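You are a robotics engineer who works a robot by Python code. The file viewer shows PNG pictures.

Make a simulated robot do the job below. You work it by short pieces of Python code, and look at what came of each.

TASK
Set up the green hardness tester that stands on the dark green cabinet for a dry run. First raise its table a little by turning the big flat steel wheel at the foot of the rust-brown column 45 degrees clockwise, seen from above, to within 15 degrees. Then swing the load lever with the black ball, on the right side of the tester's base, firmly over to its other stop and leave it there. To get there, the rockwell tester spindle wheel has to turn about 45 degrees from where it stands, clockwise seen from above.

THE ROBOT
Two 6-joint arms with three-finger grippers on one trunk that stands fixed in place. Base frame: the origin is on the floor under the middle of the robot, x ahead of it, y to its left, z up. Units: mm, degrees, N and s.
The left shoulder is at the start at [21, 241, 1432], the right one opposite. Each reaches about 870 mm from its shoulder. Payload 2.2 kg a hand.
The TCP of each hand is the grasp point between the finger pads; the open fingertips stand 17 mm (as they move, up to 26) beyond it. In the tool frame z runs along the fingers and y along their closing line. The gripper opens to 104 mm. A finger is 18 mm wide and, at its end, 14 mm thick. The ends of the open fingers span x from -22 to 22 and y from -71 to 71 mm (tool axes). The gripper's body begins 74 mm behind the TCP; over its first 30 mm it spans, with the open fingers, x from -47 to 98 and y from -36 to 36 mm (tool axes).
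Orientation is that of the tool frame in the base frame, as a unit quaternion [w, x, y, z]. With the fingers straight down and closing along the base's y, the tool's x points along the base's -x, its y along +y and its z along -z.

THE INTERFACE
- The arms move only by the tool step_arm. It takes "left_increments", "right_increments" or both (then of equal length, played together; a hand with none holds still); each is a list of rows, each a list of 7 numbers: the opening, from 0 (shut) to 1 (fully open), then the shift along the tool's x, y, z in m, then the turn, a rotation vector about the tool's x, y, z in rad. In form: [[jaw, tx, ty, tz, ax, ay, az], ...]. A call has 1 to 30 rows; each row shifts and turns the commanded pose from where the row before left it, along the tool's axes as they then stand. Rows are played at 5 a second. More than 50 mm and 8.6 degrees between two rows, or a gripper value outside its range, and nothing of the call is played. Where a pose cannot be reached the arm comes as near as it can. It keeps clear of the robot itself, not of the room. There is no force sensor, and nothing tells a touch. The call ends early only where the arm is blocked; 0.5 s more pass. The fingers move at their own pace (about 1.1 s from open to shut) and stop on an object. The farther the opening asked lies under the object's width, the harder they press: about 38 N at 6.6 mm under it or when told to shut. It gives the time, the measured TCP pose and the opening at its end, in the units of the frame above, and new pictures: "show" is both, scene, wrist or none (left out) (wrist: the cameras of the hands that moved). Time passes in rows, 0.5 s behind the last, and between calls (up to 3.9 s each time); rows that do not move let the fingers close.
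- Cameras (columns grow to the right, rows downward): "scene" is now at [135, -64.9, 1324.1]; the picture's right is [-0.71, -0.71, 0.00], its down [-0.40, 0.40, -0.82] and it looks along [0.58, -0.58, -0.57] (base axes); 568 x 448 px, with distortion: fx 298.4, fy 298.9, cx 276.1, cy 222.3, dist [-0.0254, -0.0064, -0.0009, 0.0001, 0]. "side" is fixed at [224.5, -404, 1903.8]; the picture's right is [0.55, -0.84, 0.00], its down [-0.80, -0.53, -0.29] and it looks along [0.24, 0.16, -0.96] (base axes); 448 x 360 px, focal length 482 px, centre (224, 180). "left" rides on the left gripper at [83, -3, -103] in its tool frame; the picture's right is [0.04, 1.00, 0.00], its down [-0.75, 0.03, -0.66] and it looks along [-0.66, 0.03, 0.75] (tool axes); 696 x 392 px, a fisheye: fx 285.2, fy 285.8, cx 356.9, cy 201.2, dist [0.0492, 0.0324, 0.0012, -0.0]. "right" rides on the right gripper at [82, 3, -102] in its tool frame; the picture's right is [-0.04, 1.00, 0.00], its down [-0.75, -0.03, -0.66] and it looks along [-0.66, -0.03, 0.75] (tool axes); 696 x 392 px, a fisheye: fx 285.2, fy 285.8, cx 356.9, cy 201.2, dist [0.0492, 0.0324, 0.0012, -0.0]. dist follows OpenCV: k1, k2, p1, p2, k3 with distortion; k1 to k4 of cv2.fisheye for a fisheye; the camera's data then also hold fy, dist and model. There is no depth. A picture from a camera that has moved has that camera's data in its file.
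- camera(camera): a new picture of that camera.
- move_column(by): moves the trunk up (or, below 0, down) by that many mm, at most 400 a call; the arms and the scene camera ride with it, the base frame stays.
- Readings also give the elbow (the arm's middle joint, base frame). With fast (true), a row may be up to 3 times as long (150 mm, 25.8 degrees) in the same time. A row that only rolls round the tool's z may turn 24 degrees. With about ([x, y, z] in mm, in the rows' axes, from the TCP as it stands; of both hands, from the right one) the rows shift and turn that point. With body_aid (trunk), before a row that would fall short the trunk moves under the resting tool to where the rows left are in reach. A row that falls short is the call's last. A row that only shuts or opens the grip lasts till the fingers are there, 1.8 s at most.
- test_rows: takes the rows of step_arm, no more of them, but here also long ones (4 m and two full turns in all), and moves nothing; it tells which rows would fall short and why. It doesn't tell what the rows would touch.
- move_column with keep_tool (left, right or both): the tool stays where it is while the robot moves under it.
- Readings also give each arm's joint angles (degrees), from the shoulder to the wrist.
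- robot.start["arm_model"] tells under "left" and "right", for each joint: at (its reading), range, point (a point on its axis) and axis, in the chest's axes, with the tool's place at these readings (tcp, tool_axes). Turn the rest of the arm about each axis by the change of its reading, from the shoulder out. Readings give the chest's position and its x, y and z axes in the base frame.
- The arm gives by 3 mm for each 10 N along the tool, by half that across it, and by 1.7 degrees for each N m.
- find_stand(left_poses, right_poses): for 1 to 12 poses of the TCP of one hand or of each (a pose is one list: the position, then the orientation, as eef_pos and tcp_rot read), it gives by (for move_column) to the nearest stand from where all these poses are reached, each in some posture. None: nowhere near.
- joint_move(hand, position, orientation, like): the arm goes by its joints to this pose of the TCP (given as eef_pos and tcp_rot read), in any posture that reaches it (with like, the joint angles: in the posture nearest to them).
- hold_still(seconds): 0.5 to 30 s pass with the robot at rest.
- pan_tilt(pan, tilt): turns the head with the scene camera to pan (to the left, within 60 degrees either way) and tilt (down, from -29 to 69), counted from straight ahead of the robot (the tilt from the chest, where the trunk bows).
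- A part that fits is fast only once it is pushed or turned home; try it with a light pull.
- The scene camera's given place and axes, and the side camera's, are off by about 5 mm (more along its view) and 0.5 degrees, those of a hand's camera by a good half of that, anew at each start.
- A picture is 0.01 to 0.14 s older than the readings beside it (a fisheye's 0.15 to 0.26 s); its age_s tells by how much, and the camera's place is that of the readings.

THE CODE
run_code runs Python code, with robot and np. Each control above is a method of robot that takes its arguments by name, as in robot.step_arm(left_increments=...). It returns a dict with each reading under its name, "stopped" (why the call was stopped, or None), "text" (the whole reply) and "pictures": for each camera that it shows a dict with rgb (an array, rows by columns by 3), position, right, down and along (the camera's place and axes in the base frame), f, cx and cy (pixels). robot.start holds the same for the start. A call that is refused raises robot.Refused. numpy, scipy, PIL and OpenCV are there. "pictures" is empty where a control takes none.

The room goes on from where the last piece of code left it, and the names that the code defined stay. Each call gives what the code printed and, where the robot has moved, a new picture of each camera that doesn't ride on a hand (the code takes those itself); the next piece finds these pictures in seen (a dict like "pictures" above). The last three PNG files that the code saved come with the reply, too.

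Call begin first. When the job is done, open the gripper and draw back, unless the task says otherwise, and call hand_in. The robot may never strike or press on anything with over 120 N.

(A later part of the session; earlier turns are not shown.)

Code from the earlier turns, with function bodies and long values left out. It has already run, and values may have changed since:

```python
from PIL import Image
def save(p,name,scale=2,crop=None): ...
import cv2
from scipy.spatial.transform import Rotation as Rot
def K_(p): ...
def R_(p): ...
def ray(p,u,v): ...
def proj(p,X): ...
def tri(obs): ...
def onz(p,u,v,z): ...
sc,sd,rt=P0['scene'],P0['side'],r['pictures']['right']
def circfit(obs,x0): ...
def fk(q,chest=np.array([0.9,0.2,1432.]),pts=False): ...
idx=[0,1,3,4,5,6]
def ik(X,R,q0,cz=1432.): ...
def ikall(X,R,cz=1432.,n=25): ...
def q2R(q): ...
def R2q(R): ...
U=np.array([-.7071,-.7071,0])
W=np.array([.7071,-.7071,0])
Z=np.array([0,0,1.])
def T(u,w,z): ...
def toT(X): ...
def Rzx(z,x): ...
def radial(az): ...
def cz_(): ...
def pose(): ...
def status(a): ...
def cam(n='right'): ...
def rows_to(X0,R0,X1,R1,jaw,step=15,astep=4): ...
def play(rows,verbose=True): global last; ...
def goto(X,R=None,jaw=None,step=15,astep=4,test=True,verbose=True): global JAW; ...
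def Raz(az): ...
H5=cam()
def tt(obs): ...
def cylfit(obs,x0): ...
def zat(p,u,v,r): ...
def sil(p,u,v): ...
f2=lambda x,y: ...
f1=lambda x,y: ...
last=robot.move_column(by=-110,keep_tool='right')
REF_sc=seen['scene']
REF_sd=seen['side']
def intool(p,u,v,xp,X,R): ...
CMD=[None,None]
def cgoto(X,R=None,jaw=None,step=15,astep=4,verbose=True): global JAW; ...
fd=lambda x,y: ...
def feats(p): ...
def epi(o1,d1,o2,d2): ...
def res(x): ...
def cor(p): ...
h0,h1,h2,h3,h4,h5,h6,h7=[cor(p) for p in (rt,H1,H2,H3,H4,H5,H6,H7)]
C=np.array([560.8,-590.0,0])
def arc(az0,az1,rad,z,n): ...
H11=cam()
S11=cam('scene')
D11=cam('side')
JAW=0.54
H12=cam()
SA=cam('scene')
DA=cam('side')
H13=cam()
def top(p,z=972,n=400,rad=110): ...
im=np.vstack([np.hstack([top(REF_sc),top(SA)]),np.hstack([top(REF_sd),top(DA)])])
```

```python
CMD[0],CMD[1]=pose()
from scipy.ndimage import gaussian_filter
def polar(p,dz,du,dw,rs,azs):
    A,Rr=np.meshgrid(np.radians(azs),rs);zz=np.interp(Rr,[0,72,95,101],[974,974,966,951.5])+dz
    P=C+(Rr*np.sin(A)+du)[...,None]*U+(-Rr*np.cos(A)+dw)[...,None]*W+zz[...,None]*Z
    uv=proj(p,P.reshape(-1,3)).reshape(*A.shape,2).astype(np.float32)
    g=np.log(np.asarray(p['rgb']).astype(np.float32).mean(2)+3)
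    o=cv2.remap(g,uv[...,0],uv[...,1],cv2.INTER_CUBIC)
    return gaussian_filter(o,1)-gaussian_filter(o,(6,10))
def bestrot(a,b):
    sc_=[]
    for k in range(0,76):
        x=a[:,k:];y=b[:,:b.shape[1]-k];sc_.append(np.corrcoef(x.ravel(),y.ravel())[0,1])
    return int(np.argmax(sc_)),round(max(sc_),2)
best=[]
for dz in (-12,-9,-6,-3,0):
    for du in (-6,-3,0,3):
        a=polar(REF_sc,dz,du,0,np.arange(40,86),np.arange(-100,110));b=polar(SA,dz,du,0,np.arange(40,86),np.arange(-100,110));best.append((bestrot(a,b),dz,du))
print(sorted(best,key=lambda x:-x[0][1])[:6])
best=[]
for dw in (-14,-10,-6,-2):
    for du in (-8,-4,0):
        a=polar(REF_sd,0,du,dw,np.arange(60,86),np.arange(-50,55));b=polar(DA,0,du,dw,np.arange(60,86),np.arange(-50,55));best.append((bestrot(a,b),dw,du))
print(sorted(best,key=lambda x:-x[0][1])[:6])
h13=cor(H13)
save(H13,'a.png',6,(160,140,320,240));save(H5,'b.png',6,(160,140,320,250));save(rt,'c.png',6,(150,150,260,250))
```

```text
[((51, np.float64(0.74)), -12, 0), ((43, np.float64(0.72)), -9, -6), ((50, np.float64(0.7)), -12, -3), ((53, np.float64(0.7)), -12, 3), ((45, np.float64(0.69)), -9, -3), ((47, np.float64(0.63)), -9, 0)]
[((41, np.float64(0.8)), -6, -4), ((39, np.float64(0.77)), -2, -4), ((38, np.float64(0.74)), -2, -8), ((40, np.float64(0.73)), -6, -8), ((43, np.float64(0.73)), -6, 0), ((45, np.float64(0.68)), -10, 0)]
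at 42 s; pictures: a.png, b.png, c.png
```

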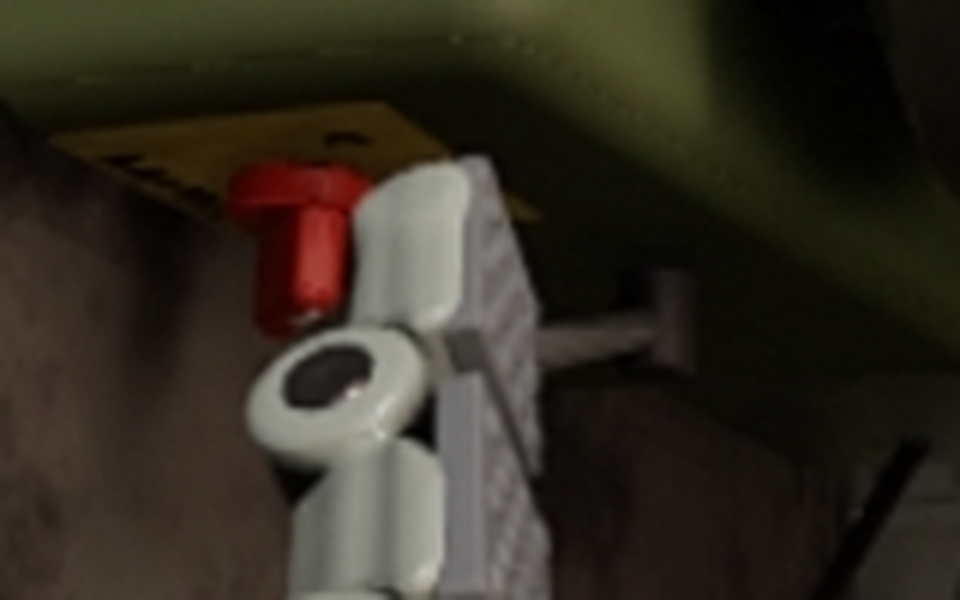

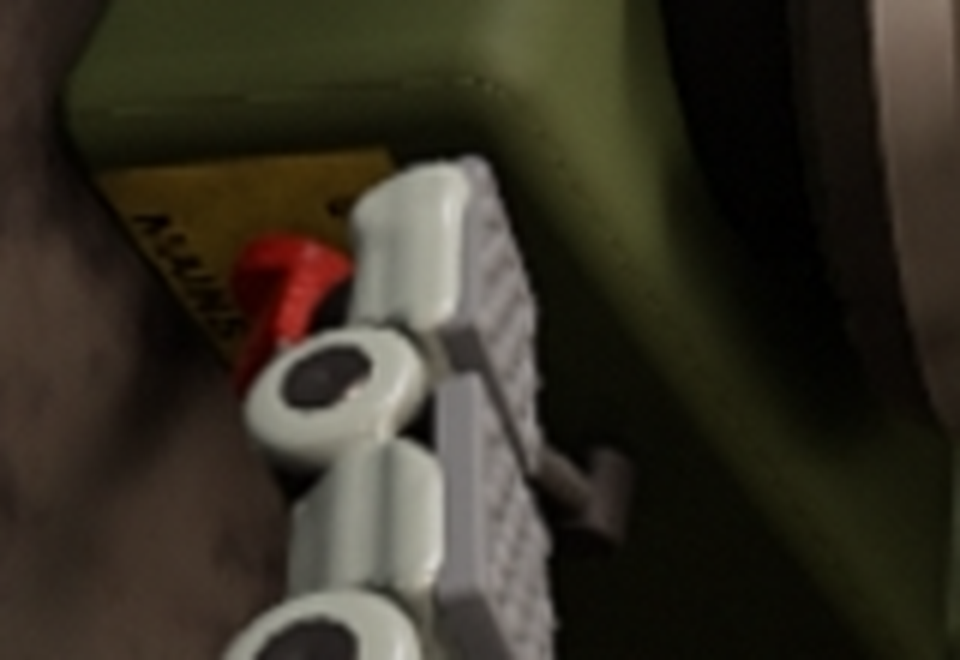

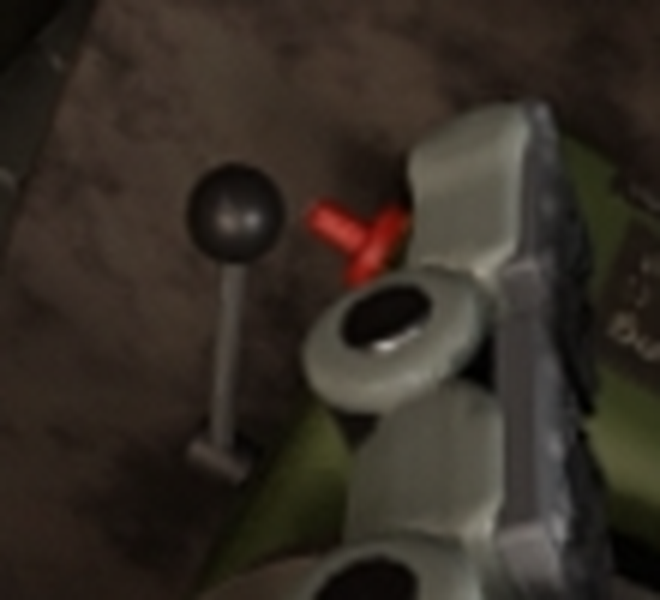

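```python
fa=lambda x,y:(160+x/6-.42,140+y/6-.42);fc=lambda x,y:(150+x/6-.42,150+y/6-.42)
print('hub outer',tt([(h13,*fa(673,370)),(h5,*fa(597,538)),(h0,*fc(194,447))]))
print('hub inner',tt([(h13,*fa(673,273)),(h5,*fa(612,455)),(h0,*fc(245,474))]))
print('ball',tt([(h1,594/2,411/2),(h2,590/2,557/2),(h0,*fc(236,213)),(h4,411/2,402/2)]))
print('red tip',tt([(h13,*fa(292,325)),(h0,*fc(315,210)),(h2,535/2,520/2)]))
o,d=ray(h0,*fc(236,213));o2,d2=ray(h0,*fc(186,213));print('ball r',np.linalg.norm(d-d2)*np.linalg.norm(T(142,-66,870)-o))
for cz in (1432,1321,1250):
  for nm,zv,xv in [('fwd, camup',W,Z),('fwd-down30 camup',W*.866-Z*.5,Z),('left, cam front',-U,-W),('left, camup',-U,Z),('az45 camup',-radial(45),Z)]:
    print(cz,nm,[(q.round().tolist()) for q in ikall(T(142,-66,870),Rzx(zv,xv),cz,8)])
```

```text
hub outer (array([123. ,  31.2, 876.3]), [1.5, 0.4, 1.6])
hub inner (array([104.5,  26.3, 878.3]), [0.6, 0.3, 0.5])
ball (array([142.5, -67. , 870.4]), [1.1, 0.5, 0.7, 1.4])
red tip (array([126.6, -39.8, 829.9]), [0.8, 1.1, 0.4])
ball r 13.48961766481989
1432 fwd, camup [[16.0, 23.0, 0.0, 14.0, -134.0, -53.0, -5.0]]
1432 fwd-down30 camup [[-5.0, 32.0, 0.0, 64.0, 141.0, 26.0, 90.0]]
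1432 left, cam front []
1432 left, camup []
1432 az45 camup []
1321 fwd, camup [[-10.0, 32.0, 0.0, 71.0, -87.0, -42.0, -49.0], [-10.0, 32.0, 0.0, 71.0, 93.0, 42.0, 131.0]]
1321 fwd-down30 camup [[-16.0, 46.0, 0.0, 89.0, 163.0, 43.0, 81.0]]
1321 left, cam front []
1321 left, camup []
1321 az45 camup [[-7.0, 44.0, 0.0, 46.0, 7.0, 50.0, -141.0]]
1250 fwd, camup [[-17.0, 41.0, 0.0, 88.0, -67.0, -47.0, -64.0], [-17.0, 41.0, 0.0, 88.0, 113.0, 47.0, 116.0]]
1250 fwd-down30 camup []
1250 left, cam front []
1250 left, camup []
1250 az45 camup [[-22.0, 55.0, 0.0, 67.0, 29.0, 39.0, -151.0], [-22.0, 55.0, 0.0, 68.0, -151.0, -39.0, 29.0]]
at 42 s; pictures: none, as the robot has not moved
```

```python
HUB=np.array([115.,29,877]);LR=96.2;UB=142.5
def ball(th): a=np.radians(th);return T(UB,HUB[1]-LR*np.cos(a),HUB[2]+LR*np.sin(a))
def Rlev(th,az,sg=1):
    zt=-radial(az);rod=T(*HUB)-ball(th);y=np.cross(zt,rod);y/=np.linalg.norm(y)
    tan=W*np.sin(np.radians(th))+Z*np.cos(np.radians(th))
    if y@tan<0:y=-y
    y*=sg;return np.c_[np.cross(y,zt),y,zt]
for cz in (1250,1180,1120):
  for az in (55,65,75):
    print('cz',cz,'az',az)
    R=Rlev(-4,az);sols=ikall(ball(-4)-6*R[:,2],R,cz,10)
    for q in sols:
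        out=[]
        for th in (-4,20,45,70,90,120,150,180):
            R=Rlev(th,az);q,e=ik(ball(th)-6*R[:,2],R,q,cz)
            if th in(-4,45,90,120,180): out.append((th,q[idx].round().astype(int).tolist(),round(e)))
        print('   ',out)
```

```text
cz 1250 az 55
    [(-4, [-17, 55, 57, 10, 51, 130], 0), (45, [-41, 77, 77, 56, 46, 172], 23), (90, [-29, 77, 84, 92, 26, 172], 88), (120, [36, 54, 11, 143, -68, 101], 9), (180, [34, 49, 11, 144, -55, 153], 66)]
cz 1250 az 65
    [(-4, [-5, 53, 42, -9, 67, 142], 0), (45, [-66, 98, 71, 71, 66, 172], 35), (90, [-35, 82, 85, 90, 30, 172], 116), (120, [37, 55, 11, 138, -73, 103], 32), (180, [35, 50, 11, 139, -60, 155], 87)]
cz 1250 az 75
cz 1180 az 55
    [(-4, [-35, 71, 73, 41, 48, 116], 0), (45, [-57, 94, 74, 74, 64, 172], 17), (90, [-30, 83, 85, 97, 31, 172], 90), (120, [21, 61, 35, 153, -58, 111], 0), (180, [39, 53, 11, 140, -60, 158], 43)]
    [(-4, [-35, 71, 73, -139, -48, -64], 0), (45, [-51, 90, 72, -115, -60, -1], 13), (90, [-65, 105, 60, -99, -67, 46], 0), (120, [-66, 108, 57, -97, -61, 73], 31), (180, [-66, 109, 62, -92, -48, 124], 100)]
cz 1180 az 65
    [(-4, [-23, 66, 61, 14, 58, 137], 0), (45, [-66, 100, 67, 73, 75, 172], 16), (90, [-34, 86, 85, 94, 34, 172], 117), (120, [43, 58, 11, 132, -77, 109], 14), (180, [39, 54, 11, 135, -65, 160], 65)]
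cz 1180 az 75
    [(-4, [-6, 61, 46, -10, 74, 150], 0), (45, [-66, 101, 63, 66, 78, 172], 26), (90, [-41, 90, 84, 90, 42, 172], 144), (120, [45, 59, 11, 128, -82, 109], 39), (180, [40, 55, 11, 131, -70, 162], 89)]
cz 1120 az 55
cz 1120 az 65
cz 1120 az 75
    [(-4, [-23, 74, 59, 12, 67, 145], 0), (45, [-64, 102, 60, 67, 83, 172], 41), (90, [-33, 89, 84, 91, 38, 172], 152), (120, [52, 61, 11, 123, -85, 114], 28), (180, [46, 57, 11, 127, -73, 166], 74)]
at 42 s; pictures: none, as the robot has not moved
```

```python
print('plate',tt([(h13,*fa(385,103)),(h5,*fa(388,148))]),tt([(h13,*fa(52,137)),(h5,*fa(95,175)),(h4,330/2,346/2)]))
def Rg(az,pitch):
    zt=-radial(az)*np.cos(np.radians(pitch))-Z*np.sin(np.radians(pitch));return Rzx(zt,Z)
for cz in (1380,1321,1260):
  for az,p0,p1 in ((25,15,35),(30,20,20),(25,0,30)):
    R=Rg(az,p0);q,e=ik(ball(-4)-6*R[:,2],R,[-16,46,0,89,-40,-43,-80],cz);out=[]
    for th in (-4,20,45,70,90,120,150,180):
        R=Rg(az,np.interp(th,[-4,90],[p0,p1]));q,e=ik(ball(th)-6*R[:,2],R,q,cz)
        if th in(-4,45,90,120,180): out.append((th,q[idx].round().astype(int).tolist(),round(e)))
    print(cz,az,p0,p1,out)
```

```text
plate (array([101. , -71.6, 863.9]), [0.1, 0.1]) (array([ 99.8, -70.2, 797.2]), [0.6, 0.6, 0.1])
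1380 25 15 35 [(-4, [-14, 40, 63, -132, -19, 1], 0), (45, [-22, 57, 81, -35, -10, -80], 0), (90, [-5, 58, 70, 55, -20, -172], 1), (120, [7, 51, 60, 44, -22, -172], 26), (180, [25, 39, 32, 23, -11, -172], 68)]
1380 30 20 20 [(-4, [-15, 44, 64, -151, -14, 20], 0), (45, [-21, 55, 76, -109, -9, -9], 0), (90, [-9, 55, 66, -164, -5, 42], 10), (120, [3, 48, 56, -164, -4, 33], 37), (180, [22, 38, 29, -164, -9, 16], 78)]
1380 25 0 30 [(-4, [-5, 34, 44, -151, -42, 13], 0), (45, [-20, 51, 76, -92, -15, -28], 0), (90, [-7, 57, 69, 53, -13, -171], 0), (120, [5, 51, 60, 43, -16, -172], 24), (180, [25, 38, 31, 23, -5, -172], 67)]
1321 25 15 35 [(-4, [-23, 49, 78, -94, -18, -29], 0), (45, [-35, 74, 91, -38, -20, -58], 0), (90, [-13, 70, 78, 51, -20, -155], 0), (120, [4, 59, 67, 52, -26, -172], 15), (180, [20, 44, 45, 31, -19, -172], 54)]
1321 30 20 20 [(-4, [-25, 54, 79, -101, -12, -19], 0), (45, [-33, 70, 87, -71, -18, -31], 0), (90, [-16, 65, 74, -123, -2, 14], 0), (120, [-4, 57, 65, -164, -1, 43], 28), (180, [17, 42, 40, -164, -5, 22], 64)]
1321 25 0 30 [(-4, [-16, 41, 66, -129, -34, -2], 0), (45, [-30, 65, 88, -65, -22, -42], 0), (90, [-15, 69, 79, 38, -14, -142], 0), (120, [2, 58, 66, 52, -19, -172], 12), (180, [19, 44, 44, 31, -13, -172], 52)]
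1260 25 15 35 [(-4, [-34, 63, 91, -67, -26, -41], 0), (45, [-46, 90, 95, -40, -33, -39], 29), (90, [-29, 90, 83, 39, -13, -119], 8), (120, [-59, 113, 69, -74, -14, 24], 0), (180, [-66, 117, 68, -63, -14, 20], 76)]
1260 30 20 20 [(-4, [-38, 70, 90, -70, -22, -33], 0), (45, [-50, 90, 91, -62, -36, -19], 23), (90, [-39, 90, 82, -70, -19, -11], 3), (120, [-66, 112, 70, -68, -35, 18], 8), (180, [-66, 114, 70, -62, -26, 14], 92)]
1260 25 0 30 [(-4, [-26, 51, 81, -104, -33, -18], 0), (45, [-51, 90, 95, -54, -43, -26], 12), (90, [-32, 90, 84, -3, -12, -76], 9), (120, [-61, 113, 70, -64, -21, 16], 0), (180, [-66, 116, 69, -57, -18, 14], 79)]
at 42 s; pictures: none, as the robot has not moved
```

```python
for cz in (1400,1360,1321):
  for az,p0,p1 in ((25,35,45),(25,40,40),(20,40,50)):
    R=Rg(az,p0);q,e=ik(ball(-4)-6*R[:,2],R,[-16,46,0,89,-20,-43,-90],cz);out=[]
    for th in (-4,20,45,70,90,120,150,180):
        R=Rg(az,np.interp(th,[-4,90],[p0,p1]));q,e=ik(ball(th)-6*R[:,2],R,q,cz)
        if th in(-4,45,90,120,150): out.append((th,q[idx].round().astype(int).tolist(),round(e)))
    print(cz,az,p0,p1,out)
```

```text
1400 25 35 45 [(-4, [-14, 45, 70, 26, -8, -153], 0), (45, [-17, 58, 80, 37, -20, -150], 0), (90, [0, 56, 68, 51, -33, -172], 11), (120, [11, 50, 58, 40, -33, -172], 36), (150, [22, 43, 44, 29, -27, -172], 60)]
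1400 25 40 40 [(-4, [-14, 47, 72, 37, -15, -162], 0), (45, [-17, 58, 80, 37, -20, -150], 0), (90, [-2, 56, 68, 51, -26, -172], 8), (120, [9, 49, 58, 41, -27, -172], 33), (150, [20, 43, 44, 29, -22, -172], 57)]
1400 20 40 50 [(-4, [-13, 46, 73, 20, -18, -143], 0), (45, [-14, 58, 81, 36, -30, -146], 0), (90, [6, 55, 66, 50, -41, -172], 1), (120, [17, 49, 55, 39, -40, -172], 27), (150, [27, 42, 40, 28, -33, -172], 52)]
1360 25 35 45 [(-4, [-20, 52, 79, 12, -12, -131], 0), (45, [-24, 68, 86, 31, -20, -133], 0), (90, [-2, 62, 72, 58, -35, -172], 3), (120, [10, 54, 63, 46, -37, -172], 29), (150, [19, 47, 51, 34, -33, -172], 52)]
1360 25 40 40 [(-4, [-19, 54, 80, 28, -18, -145], 0), (45, [-24, 68, 86, 31, -20, -132], 0), (90, [-5, 62, 72, 58, -27, -171], 0), (120, [7, 54, 63, 46, -30, -172], 25), (150, [17, 47, 51, 35, -27, -172], 49)]
1360 20 40 50 [(-4, [-18, 53, 82, 17, -22, -132], 0), (45, [-20, 67, 87, 36, -30, -135], 0), (90, [3, 60, 71, 53, -44, -168], 0), (120, [16, 53, 59, 43, -45, -172], 20), (150, [24, 46, 47, 32, -39, -172], 44)]
1321 25 35 45 [(-4, [-26, 60, 87, 3, -16, -112], 0), (45, [-43, 90, 91, -2, -17, -74], 1), (90, [-58, 112, 76, -58, -6, 6], 0), (120, [-66, 118, 67, -94, -9, 51], 24), (150, [-66, 118, 67, -84, -7, 41], 73)]
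1321 25 40 40 [(-4, [-25, 62, 87, 21, -20, -128], 0), (45, [-43, 90, 92, -3, -17, -73], 1), (90, [-59, 110, 78, -52, -13, -1], 0), (120, [-66, 117, 69, -71, -13, 27], 25), (150, [-66, 117, 68, -67, -11, 23], 74)]
1321 20 40 50 [(-4, [-24, 61, 89, 15, -25, -120], 0), (45, [-32, 83, 92, 32, -26, -113], 0), (90, [1, 66, 76, 56, -46, -164], 0), (120, [15, 56, 63, 47, -49, -172], 15), (150, [23, 49, 52, 37, -44, -172], 38)]
at 42 s; pictures: none, as the robot has not moved
```

```python
def Rl(th,az,pitch,roll=None):
    R=Rg(az,pitch)
    if roll is None:
        rod=T(*HUB)-ball(th);y=np.cross(R[:,2],rod);y/=np.linalg.norm(y)
        if y@U<0:y=-y
        roll=np.degrees(np.arctan2(-y@R[:,0],y@R[:,1]));print(round(roll),end=' ')
    return R@Rot.from_rotvec([0,0,np.radians(roll)]).as_matrix()
def box(x0,x1,y0,y1,z0,z1,n=4): return np.array(np.meshgrid(np.linspace(x0,x1,n),np.linspace(y0,y1,n),np.linspace(z0,z1,n))).reshape(3,-1).T
def hand(gap):
    h=gap/2;k=max(40,h+19)
    return np.vstack([box(-9,9,-h-14,-h,0,23),box(-11,11,-h-21,-h,-16,0),box(-11,11,-k-3,-h,-74,-30),box(-22,22,h,h+14,0,23),box(-24,24,h,h+21,-16,0),box(-24,24,h,k+3,-74,-30),box(-65,47,-40,40,-150,-74),box(60,105,-20,20,-125,-85)])
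def dbox(P,lo_,hi_): return np.linalg.norm(np.maximum(0,np.maximum(np.array(lo_)-P,P-np.array(hi_))),axis=1)
def clear(X,R,gap):
    P=hand(gap)@R.T+X;d=P-C;P=np.c_[d@U,d@W,P[:,2]]
    wh=np.hypot(np.maximum(0,np.hypot(P[:,0],P[:,1])-101.5),np.maximum(0,abs(P[:,2]-951)-22))
    return dict(wheel=round(wh.min()),base=round(dbox(P,[-101,-88,700],[101,400,895]).min()),knob=round(dbox(P,[100,-56,815],[128,-24,845]).min()),table=round(dbox(P,[-175,-128,1235],[150,130,1400]).min()),cab=round(P[:,2].min()-777))
for th in (-4,20,45,70,90,120): Rl(th,25,40)
print()
for cz in (1370,1340):
  for az,p0,p1,ro in ((25,35,40,20),(30,35,40,25)):
    R=Rl(-4,az,p0,ro);q,e=ik(ball(-4)-6*R[:,2],R,[-16,46,0,89,20,-23,-130],cz);print(cz,az,p0,p1)
    for th in (-4,20,45,70,90,120,150):
        R=Rl(th,az,np.interp(th,[-4,90],[p0,p1]),ro);X=ball(th)-6*R[:,2];q,e=ik(X,R,q,cz)
        print('  ',th,q[idx].round().astype(int).tolist(),round(e),clear(X,R,27),clear(X,R,42))
```

```text
13 21 -37 14 21 28 
1370 25 35 40
   -4 [-19, 50, 77, 15, -11, -115] 0 {'wheel': 49, 'base': 9, 'knob': 14, 'table': 205, 'cab': 59} {'wheel': 45, 'base': 2, 'knob': 17, 'table': 205, 'cab': 57}
   20 [-23, 58, 84, 14, -16, -106] 0 {'wheel': 25, 'base': 11, 'knob': 40, 'table': 165, 'cab': 99} {'wheel': 19, 'base': 8, 'knob': 42, 'table': 165, 'cab': 97}
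   45 [-23, 65, 85, 25, -18, -111] 0 {'wheel': 13, 'base': 41, 'knob': 72, 'table': 129, 'cab': 134} {'wheel': 7, 'base': 41, 'knob': 73, 'table': 129, 'cab': 132}
   70 [-15, 65, 79, 46, -21, -134] 0 {'wheel': 9, 'base': 63, 'knob': 96, 'table': 106, 'cab': 156} {'wheel': 2, 'base': 63, 'knob': 97, 'table': 106, 'cab': 154}
   90 [-4, 60, 71, 58, -27, -153] 0 {'wheel': 11, 'base': 67, 'knob': 113, 'table': 99, 'cab': 162} {'wheel': 6, 'base': 68, 'knob': 113, 'table': 99, 'cab': 160}
   120 [13, 53, 54, 60, -31, -172] 7 {'wheel': 22, 'base': 56, 'knob': 126, 'table': 112, 'cab': 149} {'wheel': 17, 'base': 56, 'knob': 126, 'table': 112, 'cab': 147}
   150 [23, 46, 42, 49, -28, -172] 33 {'wheel': 26, 'base': 22, 'knob': 97, 'table': 146, 'cab': 114} {'wheel': 26, 'base': 22, 'knob': 97, 'table': 146, 'cab': 112}
1370 30 35 40
   -4 [-19, 51, 75, 47, -7, -144] 0 {'wheel': 49, 'base': 9, 'knob': 16, 'table': 208, 'cab': 58} {'wheel': 44, 'base': 2, 'knob': 19, 'table': 208, 'cab': 55}
   20 [-23, 59, 82, 31, -10, -119] 0 {'wheel': 25, 'base': 12, 'knob': 39, 'table': 168, 'cab': 97} {'wheel': 19, 'base': 10, 'knob': 40, 'table': 168, 'cab': 95}
   45 [-23, 66, 83, 42, -13, -124] 0 {'wheel': 13, 'base': 43, 'knob': 71, 'table': 133, 'cab': 133} {'wheel': 7, 'base': 43, 'knob': 71, 'table': 133, 'cab': 130}
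   70 [-15, 65, 77, 63, -19, -148] 0 {'wheel': 9, 'base': 62, 'knob': 95, 'table': 110, 'cab': 155} {'wheel': 2, 'base': 64, 'knob': 95, 'table': 110, 'cab': 153}
   90 [-3, 61, 68, 72, -27, -165] 0 {'wheel': 12, 'base': 66, 'knob': 112, 'table': 103, 'cab': 161} {'wheel': 5, 'base': 69, 'knob': 112, 'table': 103, 'cab': 159}
   120 [12, 53, 55, 64, -32, -172] 16 {'wheel': 25, 'base': 57, 'knob': 129, 'table': 116, 'cab': 148} {'wheel': 18, 'base': 57, 'knob': 129, 'table': 116, 'cab': 146}
   150 [22, 47, 43, 53, -29, -172] 42 {'wheel': 30, 'base': 24, 'knob': 101, 'table': 150, 'cab': 113} {'wheel': 30, 'base': 24, 'knob': 101, 'table': 150, 'cab': 111}
1340 25 35 40
   -4 [-23, 56, 83, 7, -14, -101] 0 {'wheel': 49, 'base': 9, 'knob': 14, 'table': 205, 'cab': 59} {'wheel': 45, 'base': 2, 'knob': 17, 'table': 205, 'cab': 57}
   20 [-28, 66, 89, 6, -18, -89] 0 {'wheel': 25, 'base': 11, 'knob': 40, 'table': 165, 'cab': 99} {'wheel': 19, 'base': 8, 'knob': 42, 'table': 165, 'cab': 97}
   45 [-30, 74, 89, 15, -18, -90] 0 {'wheel': 13, 'base': 41, 'knob': 72, 'table': 129, 'cab': 134} {'wheel': 7, 'base': 41, 'knob': 73, 'table': 129, 'cab': 132}
   70 [-20, 72, 84, 43, -20, -122] 0 {'wheel': 9, 'base': 63, 'knob': 96, 'table': 106, 'cab': 156} {'wheel': 2, 'base': 63, 'knob': 97, 'table': 106, 'cab': 154}
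   90 [-7, 66, 75, 58, -27, -147] 0 {'wheel': 11, 'base': 67, 'knob': 113, 'table': 99, 'cab': 162} {'wheel': 6, 'base': 68, 'knob': 113, 'table': 99, 'cab': 160}
   120 [12, 56, 57, 64, -33, -172] 1 {'wheel': 22, 'base': 56, 'knob': 126, 'table': 112, 'cab': 149} {'wheel': 17, 'base': 56, 'knob': 126, 'table': 112, 'cab': 147}
   150 [22, 49, 46, 52, -31, -172] 25 {'wheel': 26, 'base': 22, 'knob': 97, 'table': 146, 'cab': 114} {'wheel': 26, 'base': 22, 'knob': 97, 'table': 146, 'cab': 112}
1340 30 35 40
   -4 [-23, 57, 81, 25, -9, -116] 0 {'wheel': 49, 'base': 9, 'knob': 16, 'table': 208, 'cab': 58} {'wheel': 44, 'base': 2, 'knob': 19, 'table': 208, 'cab': 55}
   20 [-29, 67, 87, 12, -11, -92] 0 {'wheel': 25, 'base': 12, 'knob': 39, 'table': 168, 'cab': 97} {'wheel': 19, 'base': 10, 'knob': 40, 'table': 168, 'cab': 95}
   45 [-31, 76, 87, 21, -11, -92] 0 {'wheel': 13, 'base': 43, 'knob': 71, 'table': 133, 'cab': 133} {'wheel': 7, 'base': 43, 'knob': 71, 'table': 133, 'cab': 130}
   70 [-21, 73, 81, 60, -16, -136] 0 {'wheel': 9, 'base': 62, 'knob': 95, 'table': 110, 'cab': 155} {'wheel': 2, 'base': 64, 'knob': 95, 'table': 110, 'cab': 153}
   90 [-7, 66, 73, 71, -26, -158] 0 {'wheel': 12, 'base': 66, 'knob': 112, 'table': 103, 'cab': 161} {'wheel': 5, 'base': 69, 'knob': 112, 'table': 103, 'cab': 159}
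   120 [11, 57, 58, 68, -34, -172] 10 {'wheel': 25, 'base': 57, 'knob': 129, 'table': 116, 'cab': 148} {'wheel': 18, 'base': 57, 'knob': 129, 'table': 116, 'cab': 146}
   150 [21, 50, 47, 56, -32, -172] 34 {'wheel': 30, 'base': 24, 'knob': 101, 'table': 150, 'cab': 113} {'wheel': 30, 'base': 24, 'knob': 101, 'table': 150, 'cab': 111}
at 42 s; pictures: none, as the robot has not moved
```

```python
cgoto(T(150,-215,1000),Raz(35),jaw=0.42,step=15,astep=4)
last=robot.move_column(by=30,keep_tool='right');status(last)
R0g=Rl(-4,25,37,18);Xpre=ball(-4)-150*R0g[:,2];print(toT(Xpre))
qp,e=ik(Xpre,R0g,[-23,56,0,83,7,-14,-101],cz_());print(qp,e)
q0=np.array(last['right_joint angles'])
for t in np.linspace(0,1,9):
    X,R,P=fk(q0+(qp-q0)*t,np.array([3.4,0.4,cz_()]),pts=True);print(toT(X).round(),toT(P[5]).round(),toT(P[3]).round(),clear(X,R,44))
```

```text
t 42.9 stop None uwz [ 164.5 -166.5  984.5] gap 44.0 q [-65.9, 82.4, 0.0, 89.9, 75.3, 67.6, 93.1] elb [ 396. -409. 1276.] cz 1321.9
  x [-0.623 -0.782  0.002] y [ 0.01  -0.005  1.   ] z [-0.782  0.623  0.011]
!! time_s: 42.9
left_eef_pos: [500.3, 240.8, 882.6]
left_tcp_rot: [0.0, 0.0, 1.0, 0.0]
left_finger_gap: 104.2
left_joint angles: [24.9, 0.0, 0.0, 85.4, 0.0, -109.4, 0.0]
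left_elbow: [192.8, 242.5, 1019.0]
right_eef_pos: [326.7, -588.6, 984.5]
right_tcp_rot: [0.473, 0.469, 0.524, 0.531]
right_finger_gap: 44.0
right_joint angles: [-65.9, 82.4, 0.0, 89.9, 75.3, 67.6, 93.1]
right_elbow: [-8.6, -581.0, 1275.8]
right hand out of reach, approached as far as the arm can: row 1 (row 1: joint 1 at its end (1 is at the shoulder); short by 8.0 mm and 3.0 degrees)
right joints allow a turn about the tool's z of: [80.0, -260.0]
trunk travel left (down, up): [-514.0, 228.0]
chest position: [3.6, 0.2, 1321.9]
chest axes: [[0.9999, 0.0, -0.017], [0.0, 1.0, 0.0002], [0.017, -0.0002, 0.9999]]
head pan, tilt: [-50.0, 35.1]
t 44.2 stop None uwz [ 164.3 -166.2  984.5] gap 44.0 q [-49.7, 66.2, 0.0, 84.2, 54.2, 54.5, 101.6] elb [ 418. -467. 1240.] cz 1350.6
  x [-0.621 -0.784  0.004] y [ 0.012 -0.004  1.   ] z [-0.784  0.621  0.011]
[ 193.124 -175.534  960.562]
[-66.     87.696   0.    107.609 -43.211 -50.695 -19.614] 46.58725302670939
[ 162. -165.  987.] [ 328. -297.  983.] [ 416. -466. 1238.] {'wheel': 105, 'base': 93, 'knob': 140, 'table': 207, 'cab': 165}
[ 138. -198.  939.] [ 317. -298.  992.] [ 415. -456. 1251.] {'wheel': 107, 'base': 91, 'knob': 130, 'table': 233, 'cab': 119}
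[ 139. -226.  894.] [ 306. -300. 1001.] [ 413. -446. 1262.] {'wheel': 137, 'base': 113, 'knob': 139, 'table': 248, 'cab': 78}
[ 156. -244.  859.] [ 295. -303. 1008.] [ 409. -436. 1274.] {'wheel': 176, 'base': 128, 'knob': 150, 'table': 267, 'cab': 53}
[ 181. -245.  840.] [ 284. -308. 1014.] [ 405. -426. 1284.] {'wheel': 179, 'base': 135, 'knob': 153, 'table': 264, 'cab': 25}
[ 202. -231.  838.] [ 272. -314. 1020.] [ 399. -416. 1294.] {'wheel': 182, 'base': 131, 'knob': 147, 'table': 280, 'cab': 20}
[ 210. -208.  853.] [ 260. -322. 1025.] [ 392. -405. 1302.] {'wheel': 166, 'base': 119, 'knob': 130, 'table': 276, 'cab': 34}
[ 201. -184.  884.] [ 249. -331. 1030.] [ 385. -395. 1310.] {'wheel': 133, 'base': 95, 'knob': 117, 'table': 234, 'cab': 63}
[ 175. -169.  928.] [ 238. -342. 1034.] [ 376. -385. 1317.] {'wheel': 102, 'base': 82, 'knob': 126, 'table': 184, 'cab': 113}
at 44 s; pictures: scene, side
```

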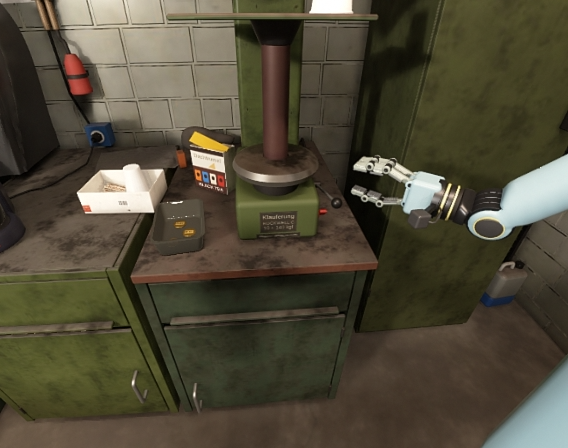

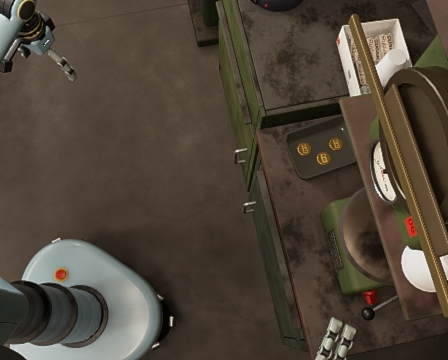

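```python
last=robot.move_column(by=50,keep_tool='right');status(last)
CMD[0],CMD[1]=pose()
R0g=Rl(-4,25,37,18);Xpre=ball(-4)-130*R0g[:,2];print(toT(Xpre))
qp,e=ik(Xpre,R0g,[-23,56,0,83,7,-14,-101],cz_());print(qp,e)
q0=np.array(last['right_joint angles'])
for t in np.linspace(0,1,9):
    X,R,P=fk(q0+(qp-q0)*t,np.array([3.4,0.4,cz_()]),pts=True);print(toT(X).round(),toT(P[5]).round(),toT(P[3]).round(),clear(X,R,44))
q=qp
for d in (100,70,40,6):
    q,e=ik(ball(-4)-d*R0g[:,2],R0g,q,cz_());print(d,q.round(),round(e))
```

```text
t 45.6 stop None uwz [ 164.2 -167.7  984.8] gap 44.0 q [-36.6, 53.2, 0.0, 73.5, 32.3, 51.2, 113.0] elb [ 399. -503. 1217.] cz 1398.8
  x [-0.623 -0.782  0.002] y [ 0.01  -0.005  1.   ] z [-0.782  0.623  0.011]
[ 186.374 -161.058  948.526]
[-59.883  81.913   0.    101.061 -44.651 -33.18  -22.35 ] 5.637245426362218e-13
[ 162. -166.  985.] [ 328. -298.  982.] [ 397. -503. 1216.] {'wheel': 106, 'base': 92, 'knob': 139, 'table': 210, 'cab': 163}
[ 151. -182.  952.] [ 325. -293. 1000.] [ 405. -493. 1235.] {'wheel': 104, 'base': 86, 'knob': 125, 'table': 223, 'cab': 133}
[ 154. -196.  923.] [ 320. -290. 1015.] [ 410. -482. 1254.] {'wheel': 118, 'base': 92, 'knob': 121, 'table': 226, 'cab': 99}
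[ 168. -204.  900.] [ 313. -289. 1030.] [ 412. -470. 1272.] {'wheel': 139, 'base': 101, 'knob': 122, 'table': 239, 'cab': 90}
[ 185. -204.  888.] [ 303. -290. 1042.] [ 413. -458. 1289.] {'wheel': 145, 'base': 106, 'knob': 123, 'table': 224, 'cab': 71}
[ 201. -196.  888.] [ 293. -292. 1053.] [ 411. -445. 1306.] {'wheel': 142, 'base': 105, 'knob': 124, 'table': 231, 'cab': 66}
[ 208. -183.  899.] [ 281. -297. 1062.] [ 407. -432. 1322.] {'wheel': 135, 'base': 100, 'knob': 123, 'table': 242, 'cab': 79}
[ 203. -169.  920.] [ 269. -304. 1070.] [ 400. -419. 1336.] {'wheel': 120, 'base': 93, 'knob': 125, 'table': 209, 'cab': 97}
[ 184. -159.  949.] [ 256. -313. 1076.] [ 392. -406. 1349.] {'wheel': 103, 'base': 90, 'knob': 135, 'table': 152, 'cab': 132}
100 [-43.  66.   0.  95. -31. -20. -52.] 0
70 [-33.  58.   0.  88. -14. -15. -79.] 0
40 [ -24.   52.    0.   81.    7.  -12. -107.] 0
6 [ -14.   46.    0.   71.   31.  -11. -139.] 0
at 46 s; pictures: scene, side
```

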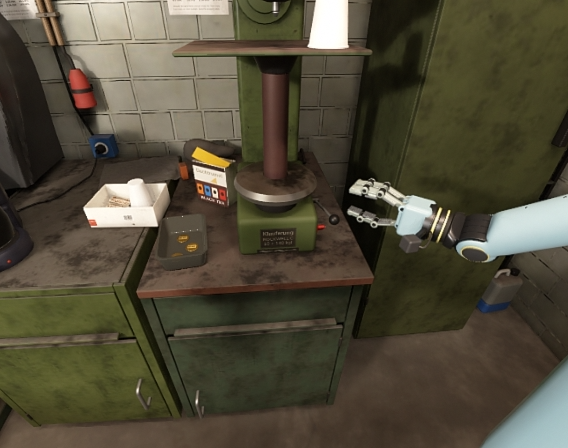

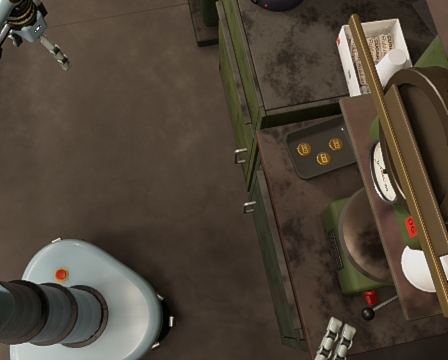

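```python
R0g=Rl(-4,24,44,18);Xpre=ball(-4)-95*R0g[:,2];print(toT(Xpre))
qp,e=ik(Xpre,R0g,[-43,66,0,95,-31,-20,-52],cz_());print(qp,e)
ok=e<1
for t in np.linspace(0,1,9):
    X,R,P=fk(q0+(qp-q0)*t,np.array([3.4,0.4,cz_()]),pts=True);c=clear(X,R,44);print(toT(X).round(),c);ok&=min(c.values())>40
q=qp
for d in (70,40,6):
    q,e=ik(ball(-4)-d*R0g[:,2],R0g,q,cz_());print(d,q.round(),round(e),clear(ball(-4)-d*R0g[:,2],R0g,40))
for th in (20,45,70,90,110):
    q,e=ik(ball(th)-6*R0g[:,2],R0g,q,cz_());print(th,q.round(),round(e),clear(ball(th)-6*R0g[:,2],R0g,27))
if ok:
    last=robot.joint_move(hand='right',position=Xpre.tolist(),orientation=[float(x) for x in R2q(R0g)],like=qp.tolist());status(last)
    CMD[0],CMD[1]=Xpre.copy(),R0g.copy()
    H14=cam();save(H14,'h14.png',2);S14=cam('scene');save(S14,'s14.png',5,(220,130,420,290));D14=cam('side');save(D14,'d14.png',8,(320,260,420,360))
```

```text
[ 170.292 -129.393  936.282]
[-41.655  71.046   0.     95.696  -2.782 -21.193 -73.833] 3.9793457288410457e-13
[ 162. -166.  985.] {'wheel': 106, 'base': 92, 'knob': 139, 'table': 210, 'cab': 163}
[ 148. -166.  967.] {'wheel': 94, 'base': 77, 'knob': 122, 'table': 211, 'cab': 137}
[ 139. -165.  950.] {'wheel': 87, 'base': 67, 'knob': 109, 'table': 203, 'cab': 104}
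[ 137. -164.  936.] {'wheel': 83, 'base': 61, 'knob': 101, 'table': 215, 'cab': 97}
[ 139. -161.  925.] {'wheel': 76, 'base': 56, 'knob': 98, 'table': 196, 'cab': 104}
[ 144. -156.  919.] {'wheel': 71, 'base': 53, 'knob': 98, 'table': 200, 'cab': 95}
[ 152. -149.  919.] {'wheel': 70, 'base': 52, 'knob': 95, 'table': 212, 'cab': 100}
[ 160. -139.  924.] {'wheel': 68, 'base': 52, 'knob': 96, 'table': 183, 'cab': 101}
[ 168. -128.  936.] {'wheel': 69, 'base': 53, 'knob': 101, 'table': 141, 'cab': 120}
70 [ -32.   62.    0.   90.   15.  -20. -102.] 0 {'wheel': 58, 'base': 32, 'knob': 77, 'table': 156, 'cab': 103}
40 [ -22.   54.    0.   82.   28.  -21. -124.] 0 {'wheel': 49, 'base': 14, 'knob': 48, 'table': 175, 'cab': 82}
6 [ -13.   48.    0.   73.   38.  -21. -144.] 0 {'wheel': 44, 'base': 4, 'knob': 16, 'table': 198, 'cab': 59}
20 [ -17.   54.    0.   79.   36.  -23. -134.] 0 {'wheel': 27, 'base': 11, 'knob': 42, 'table': 158, 'cab': 100}
45 [ -16.   59.    0.   80.   41.  -26. -135.] 0 {'wheel': 13, 'base': 39, 'knob': 74, 'table': 123, 'cab': 135}
70 [  -8.   59.    0.   75.   51.  -29. -147.] 0 {'wheel': 10, 'base': 61, 'knob': 97, 'table': 101, 'cab': 157}
90 [   1.   56.    0.   66.   57.  -32. -161.] 0 {'wheel': 11, 'base': 67, 'knob': 113, 'table': 95, 'cab': 163}
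110 [  12.   51.    0.   54.   58.  -34. -172.] 4 {'wheel': 18, 'base': 61, 'knob': 127, 'table': 101, 'cab': 157}
t 49.4 stop None uwz [ 170.7 -128.1  936.3] gap 44.0 q [-40.9, 69.9, 0.0, 95.5, -2.5, -21.4, -75.4] elb [ 402. -440. 1294.] cz 1402.1
  x [0.015 0.727 0.687] y [ 0.957  0.189 -0.221] z [-0.29   0.661 -0.692]
at 49 s; pictures: scene, side, h14.png, s14.png, d14.png
```

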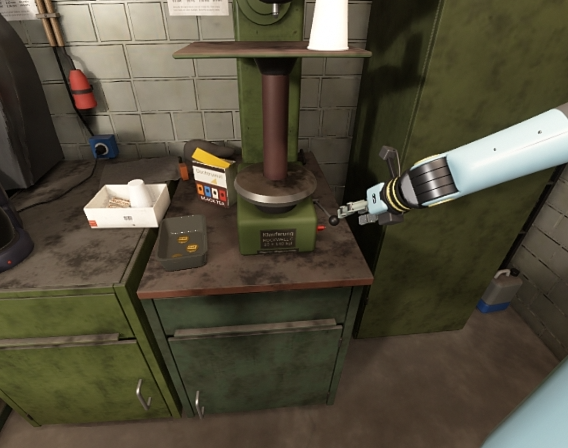

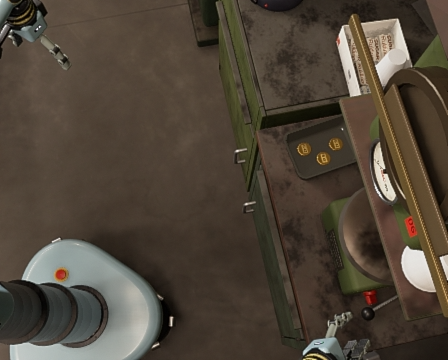

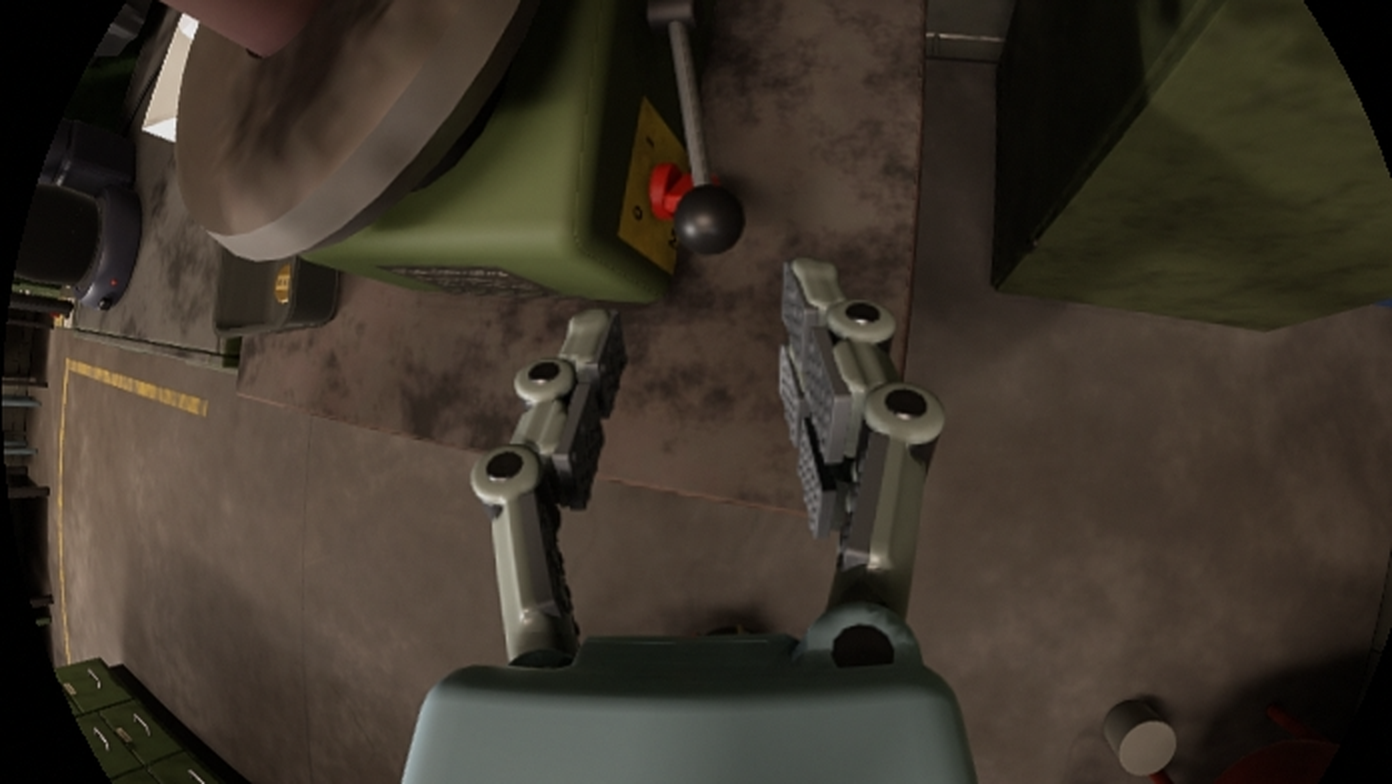

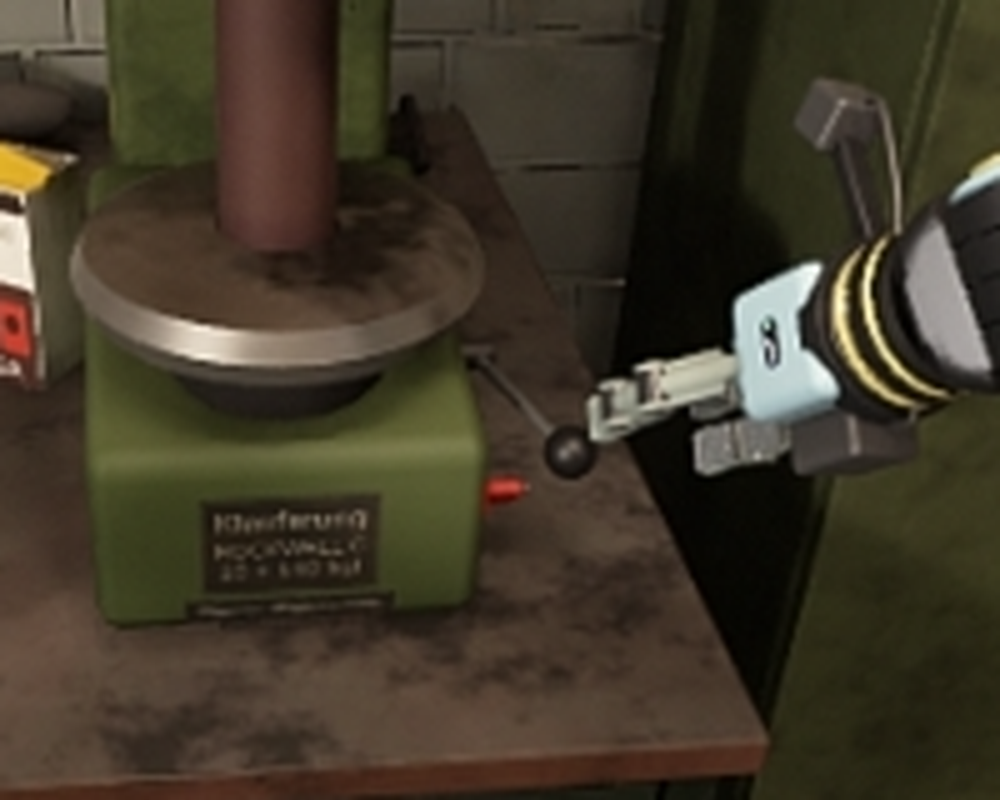

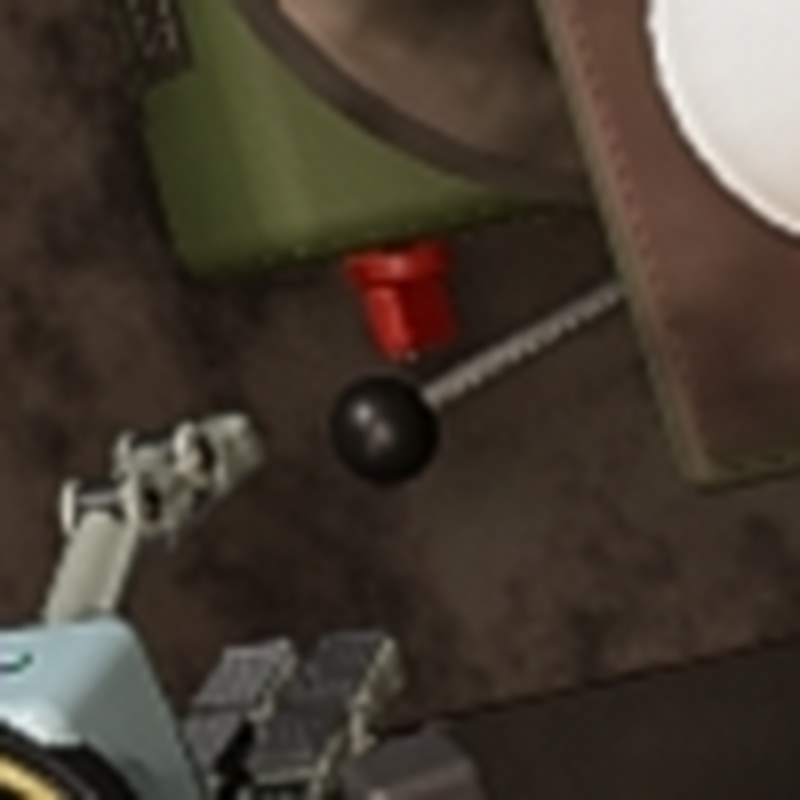

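```python
h14=cor(H14)
print('pred',proj(h14,ball(-4))*2,proj(h14,T(*HUB))*2)
cgoto(ball(-4)-48*R0g[:,2],R0g,jaw=0.39,step=7)
H15=cam();h15=cor(H15);save(H15,'h15.png',2);print('pred',proj(h15,ball(-4))*2,proj(h15,T(*HUB))*2)
save(H14,'a.png',6,(300,0,410,140));save(H15,'b.png',6,(290,0,430,200))
```

```text
pred [[703.397 227.179]] [[672.856  13.222]]
t 51.2 stop None uwz [156.4 -99.3 904.3] gap 41.3 q [-24.5, 55.8, 0.0, 84.4, 23.7, -20.6, -118.2] elb [ 372. -465. 1215.] cz 1402.1
  x [0.015 0.727 0.687] y [ 0.957  0.189 -0.221] z [-0.29   0.661 -0.692]
pred [[699.727 289.658]] [[662.849  21.806]]
at 51 s; pictures: scene, side, h15.png, a.png, b.png
```

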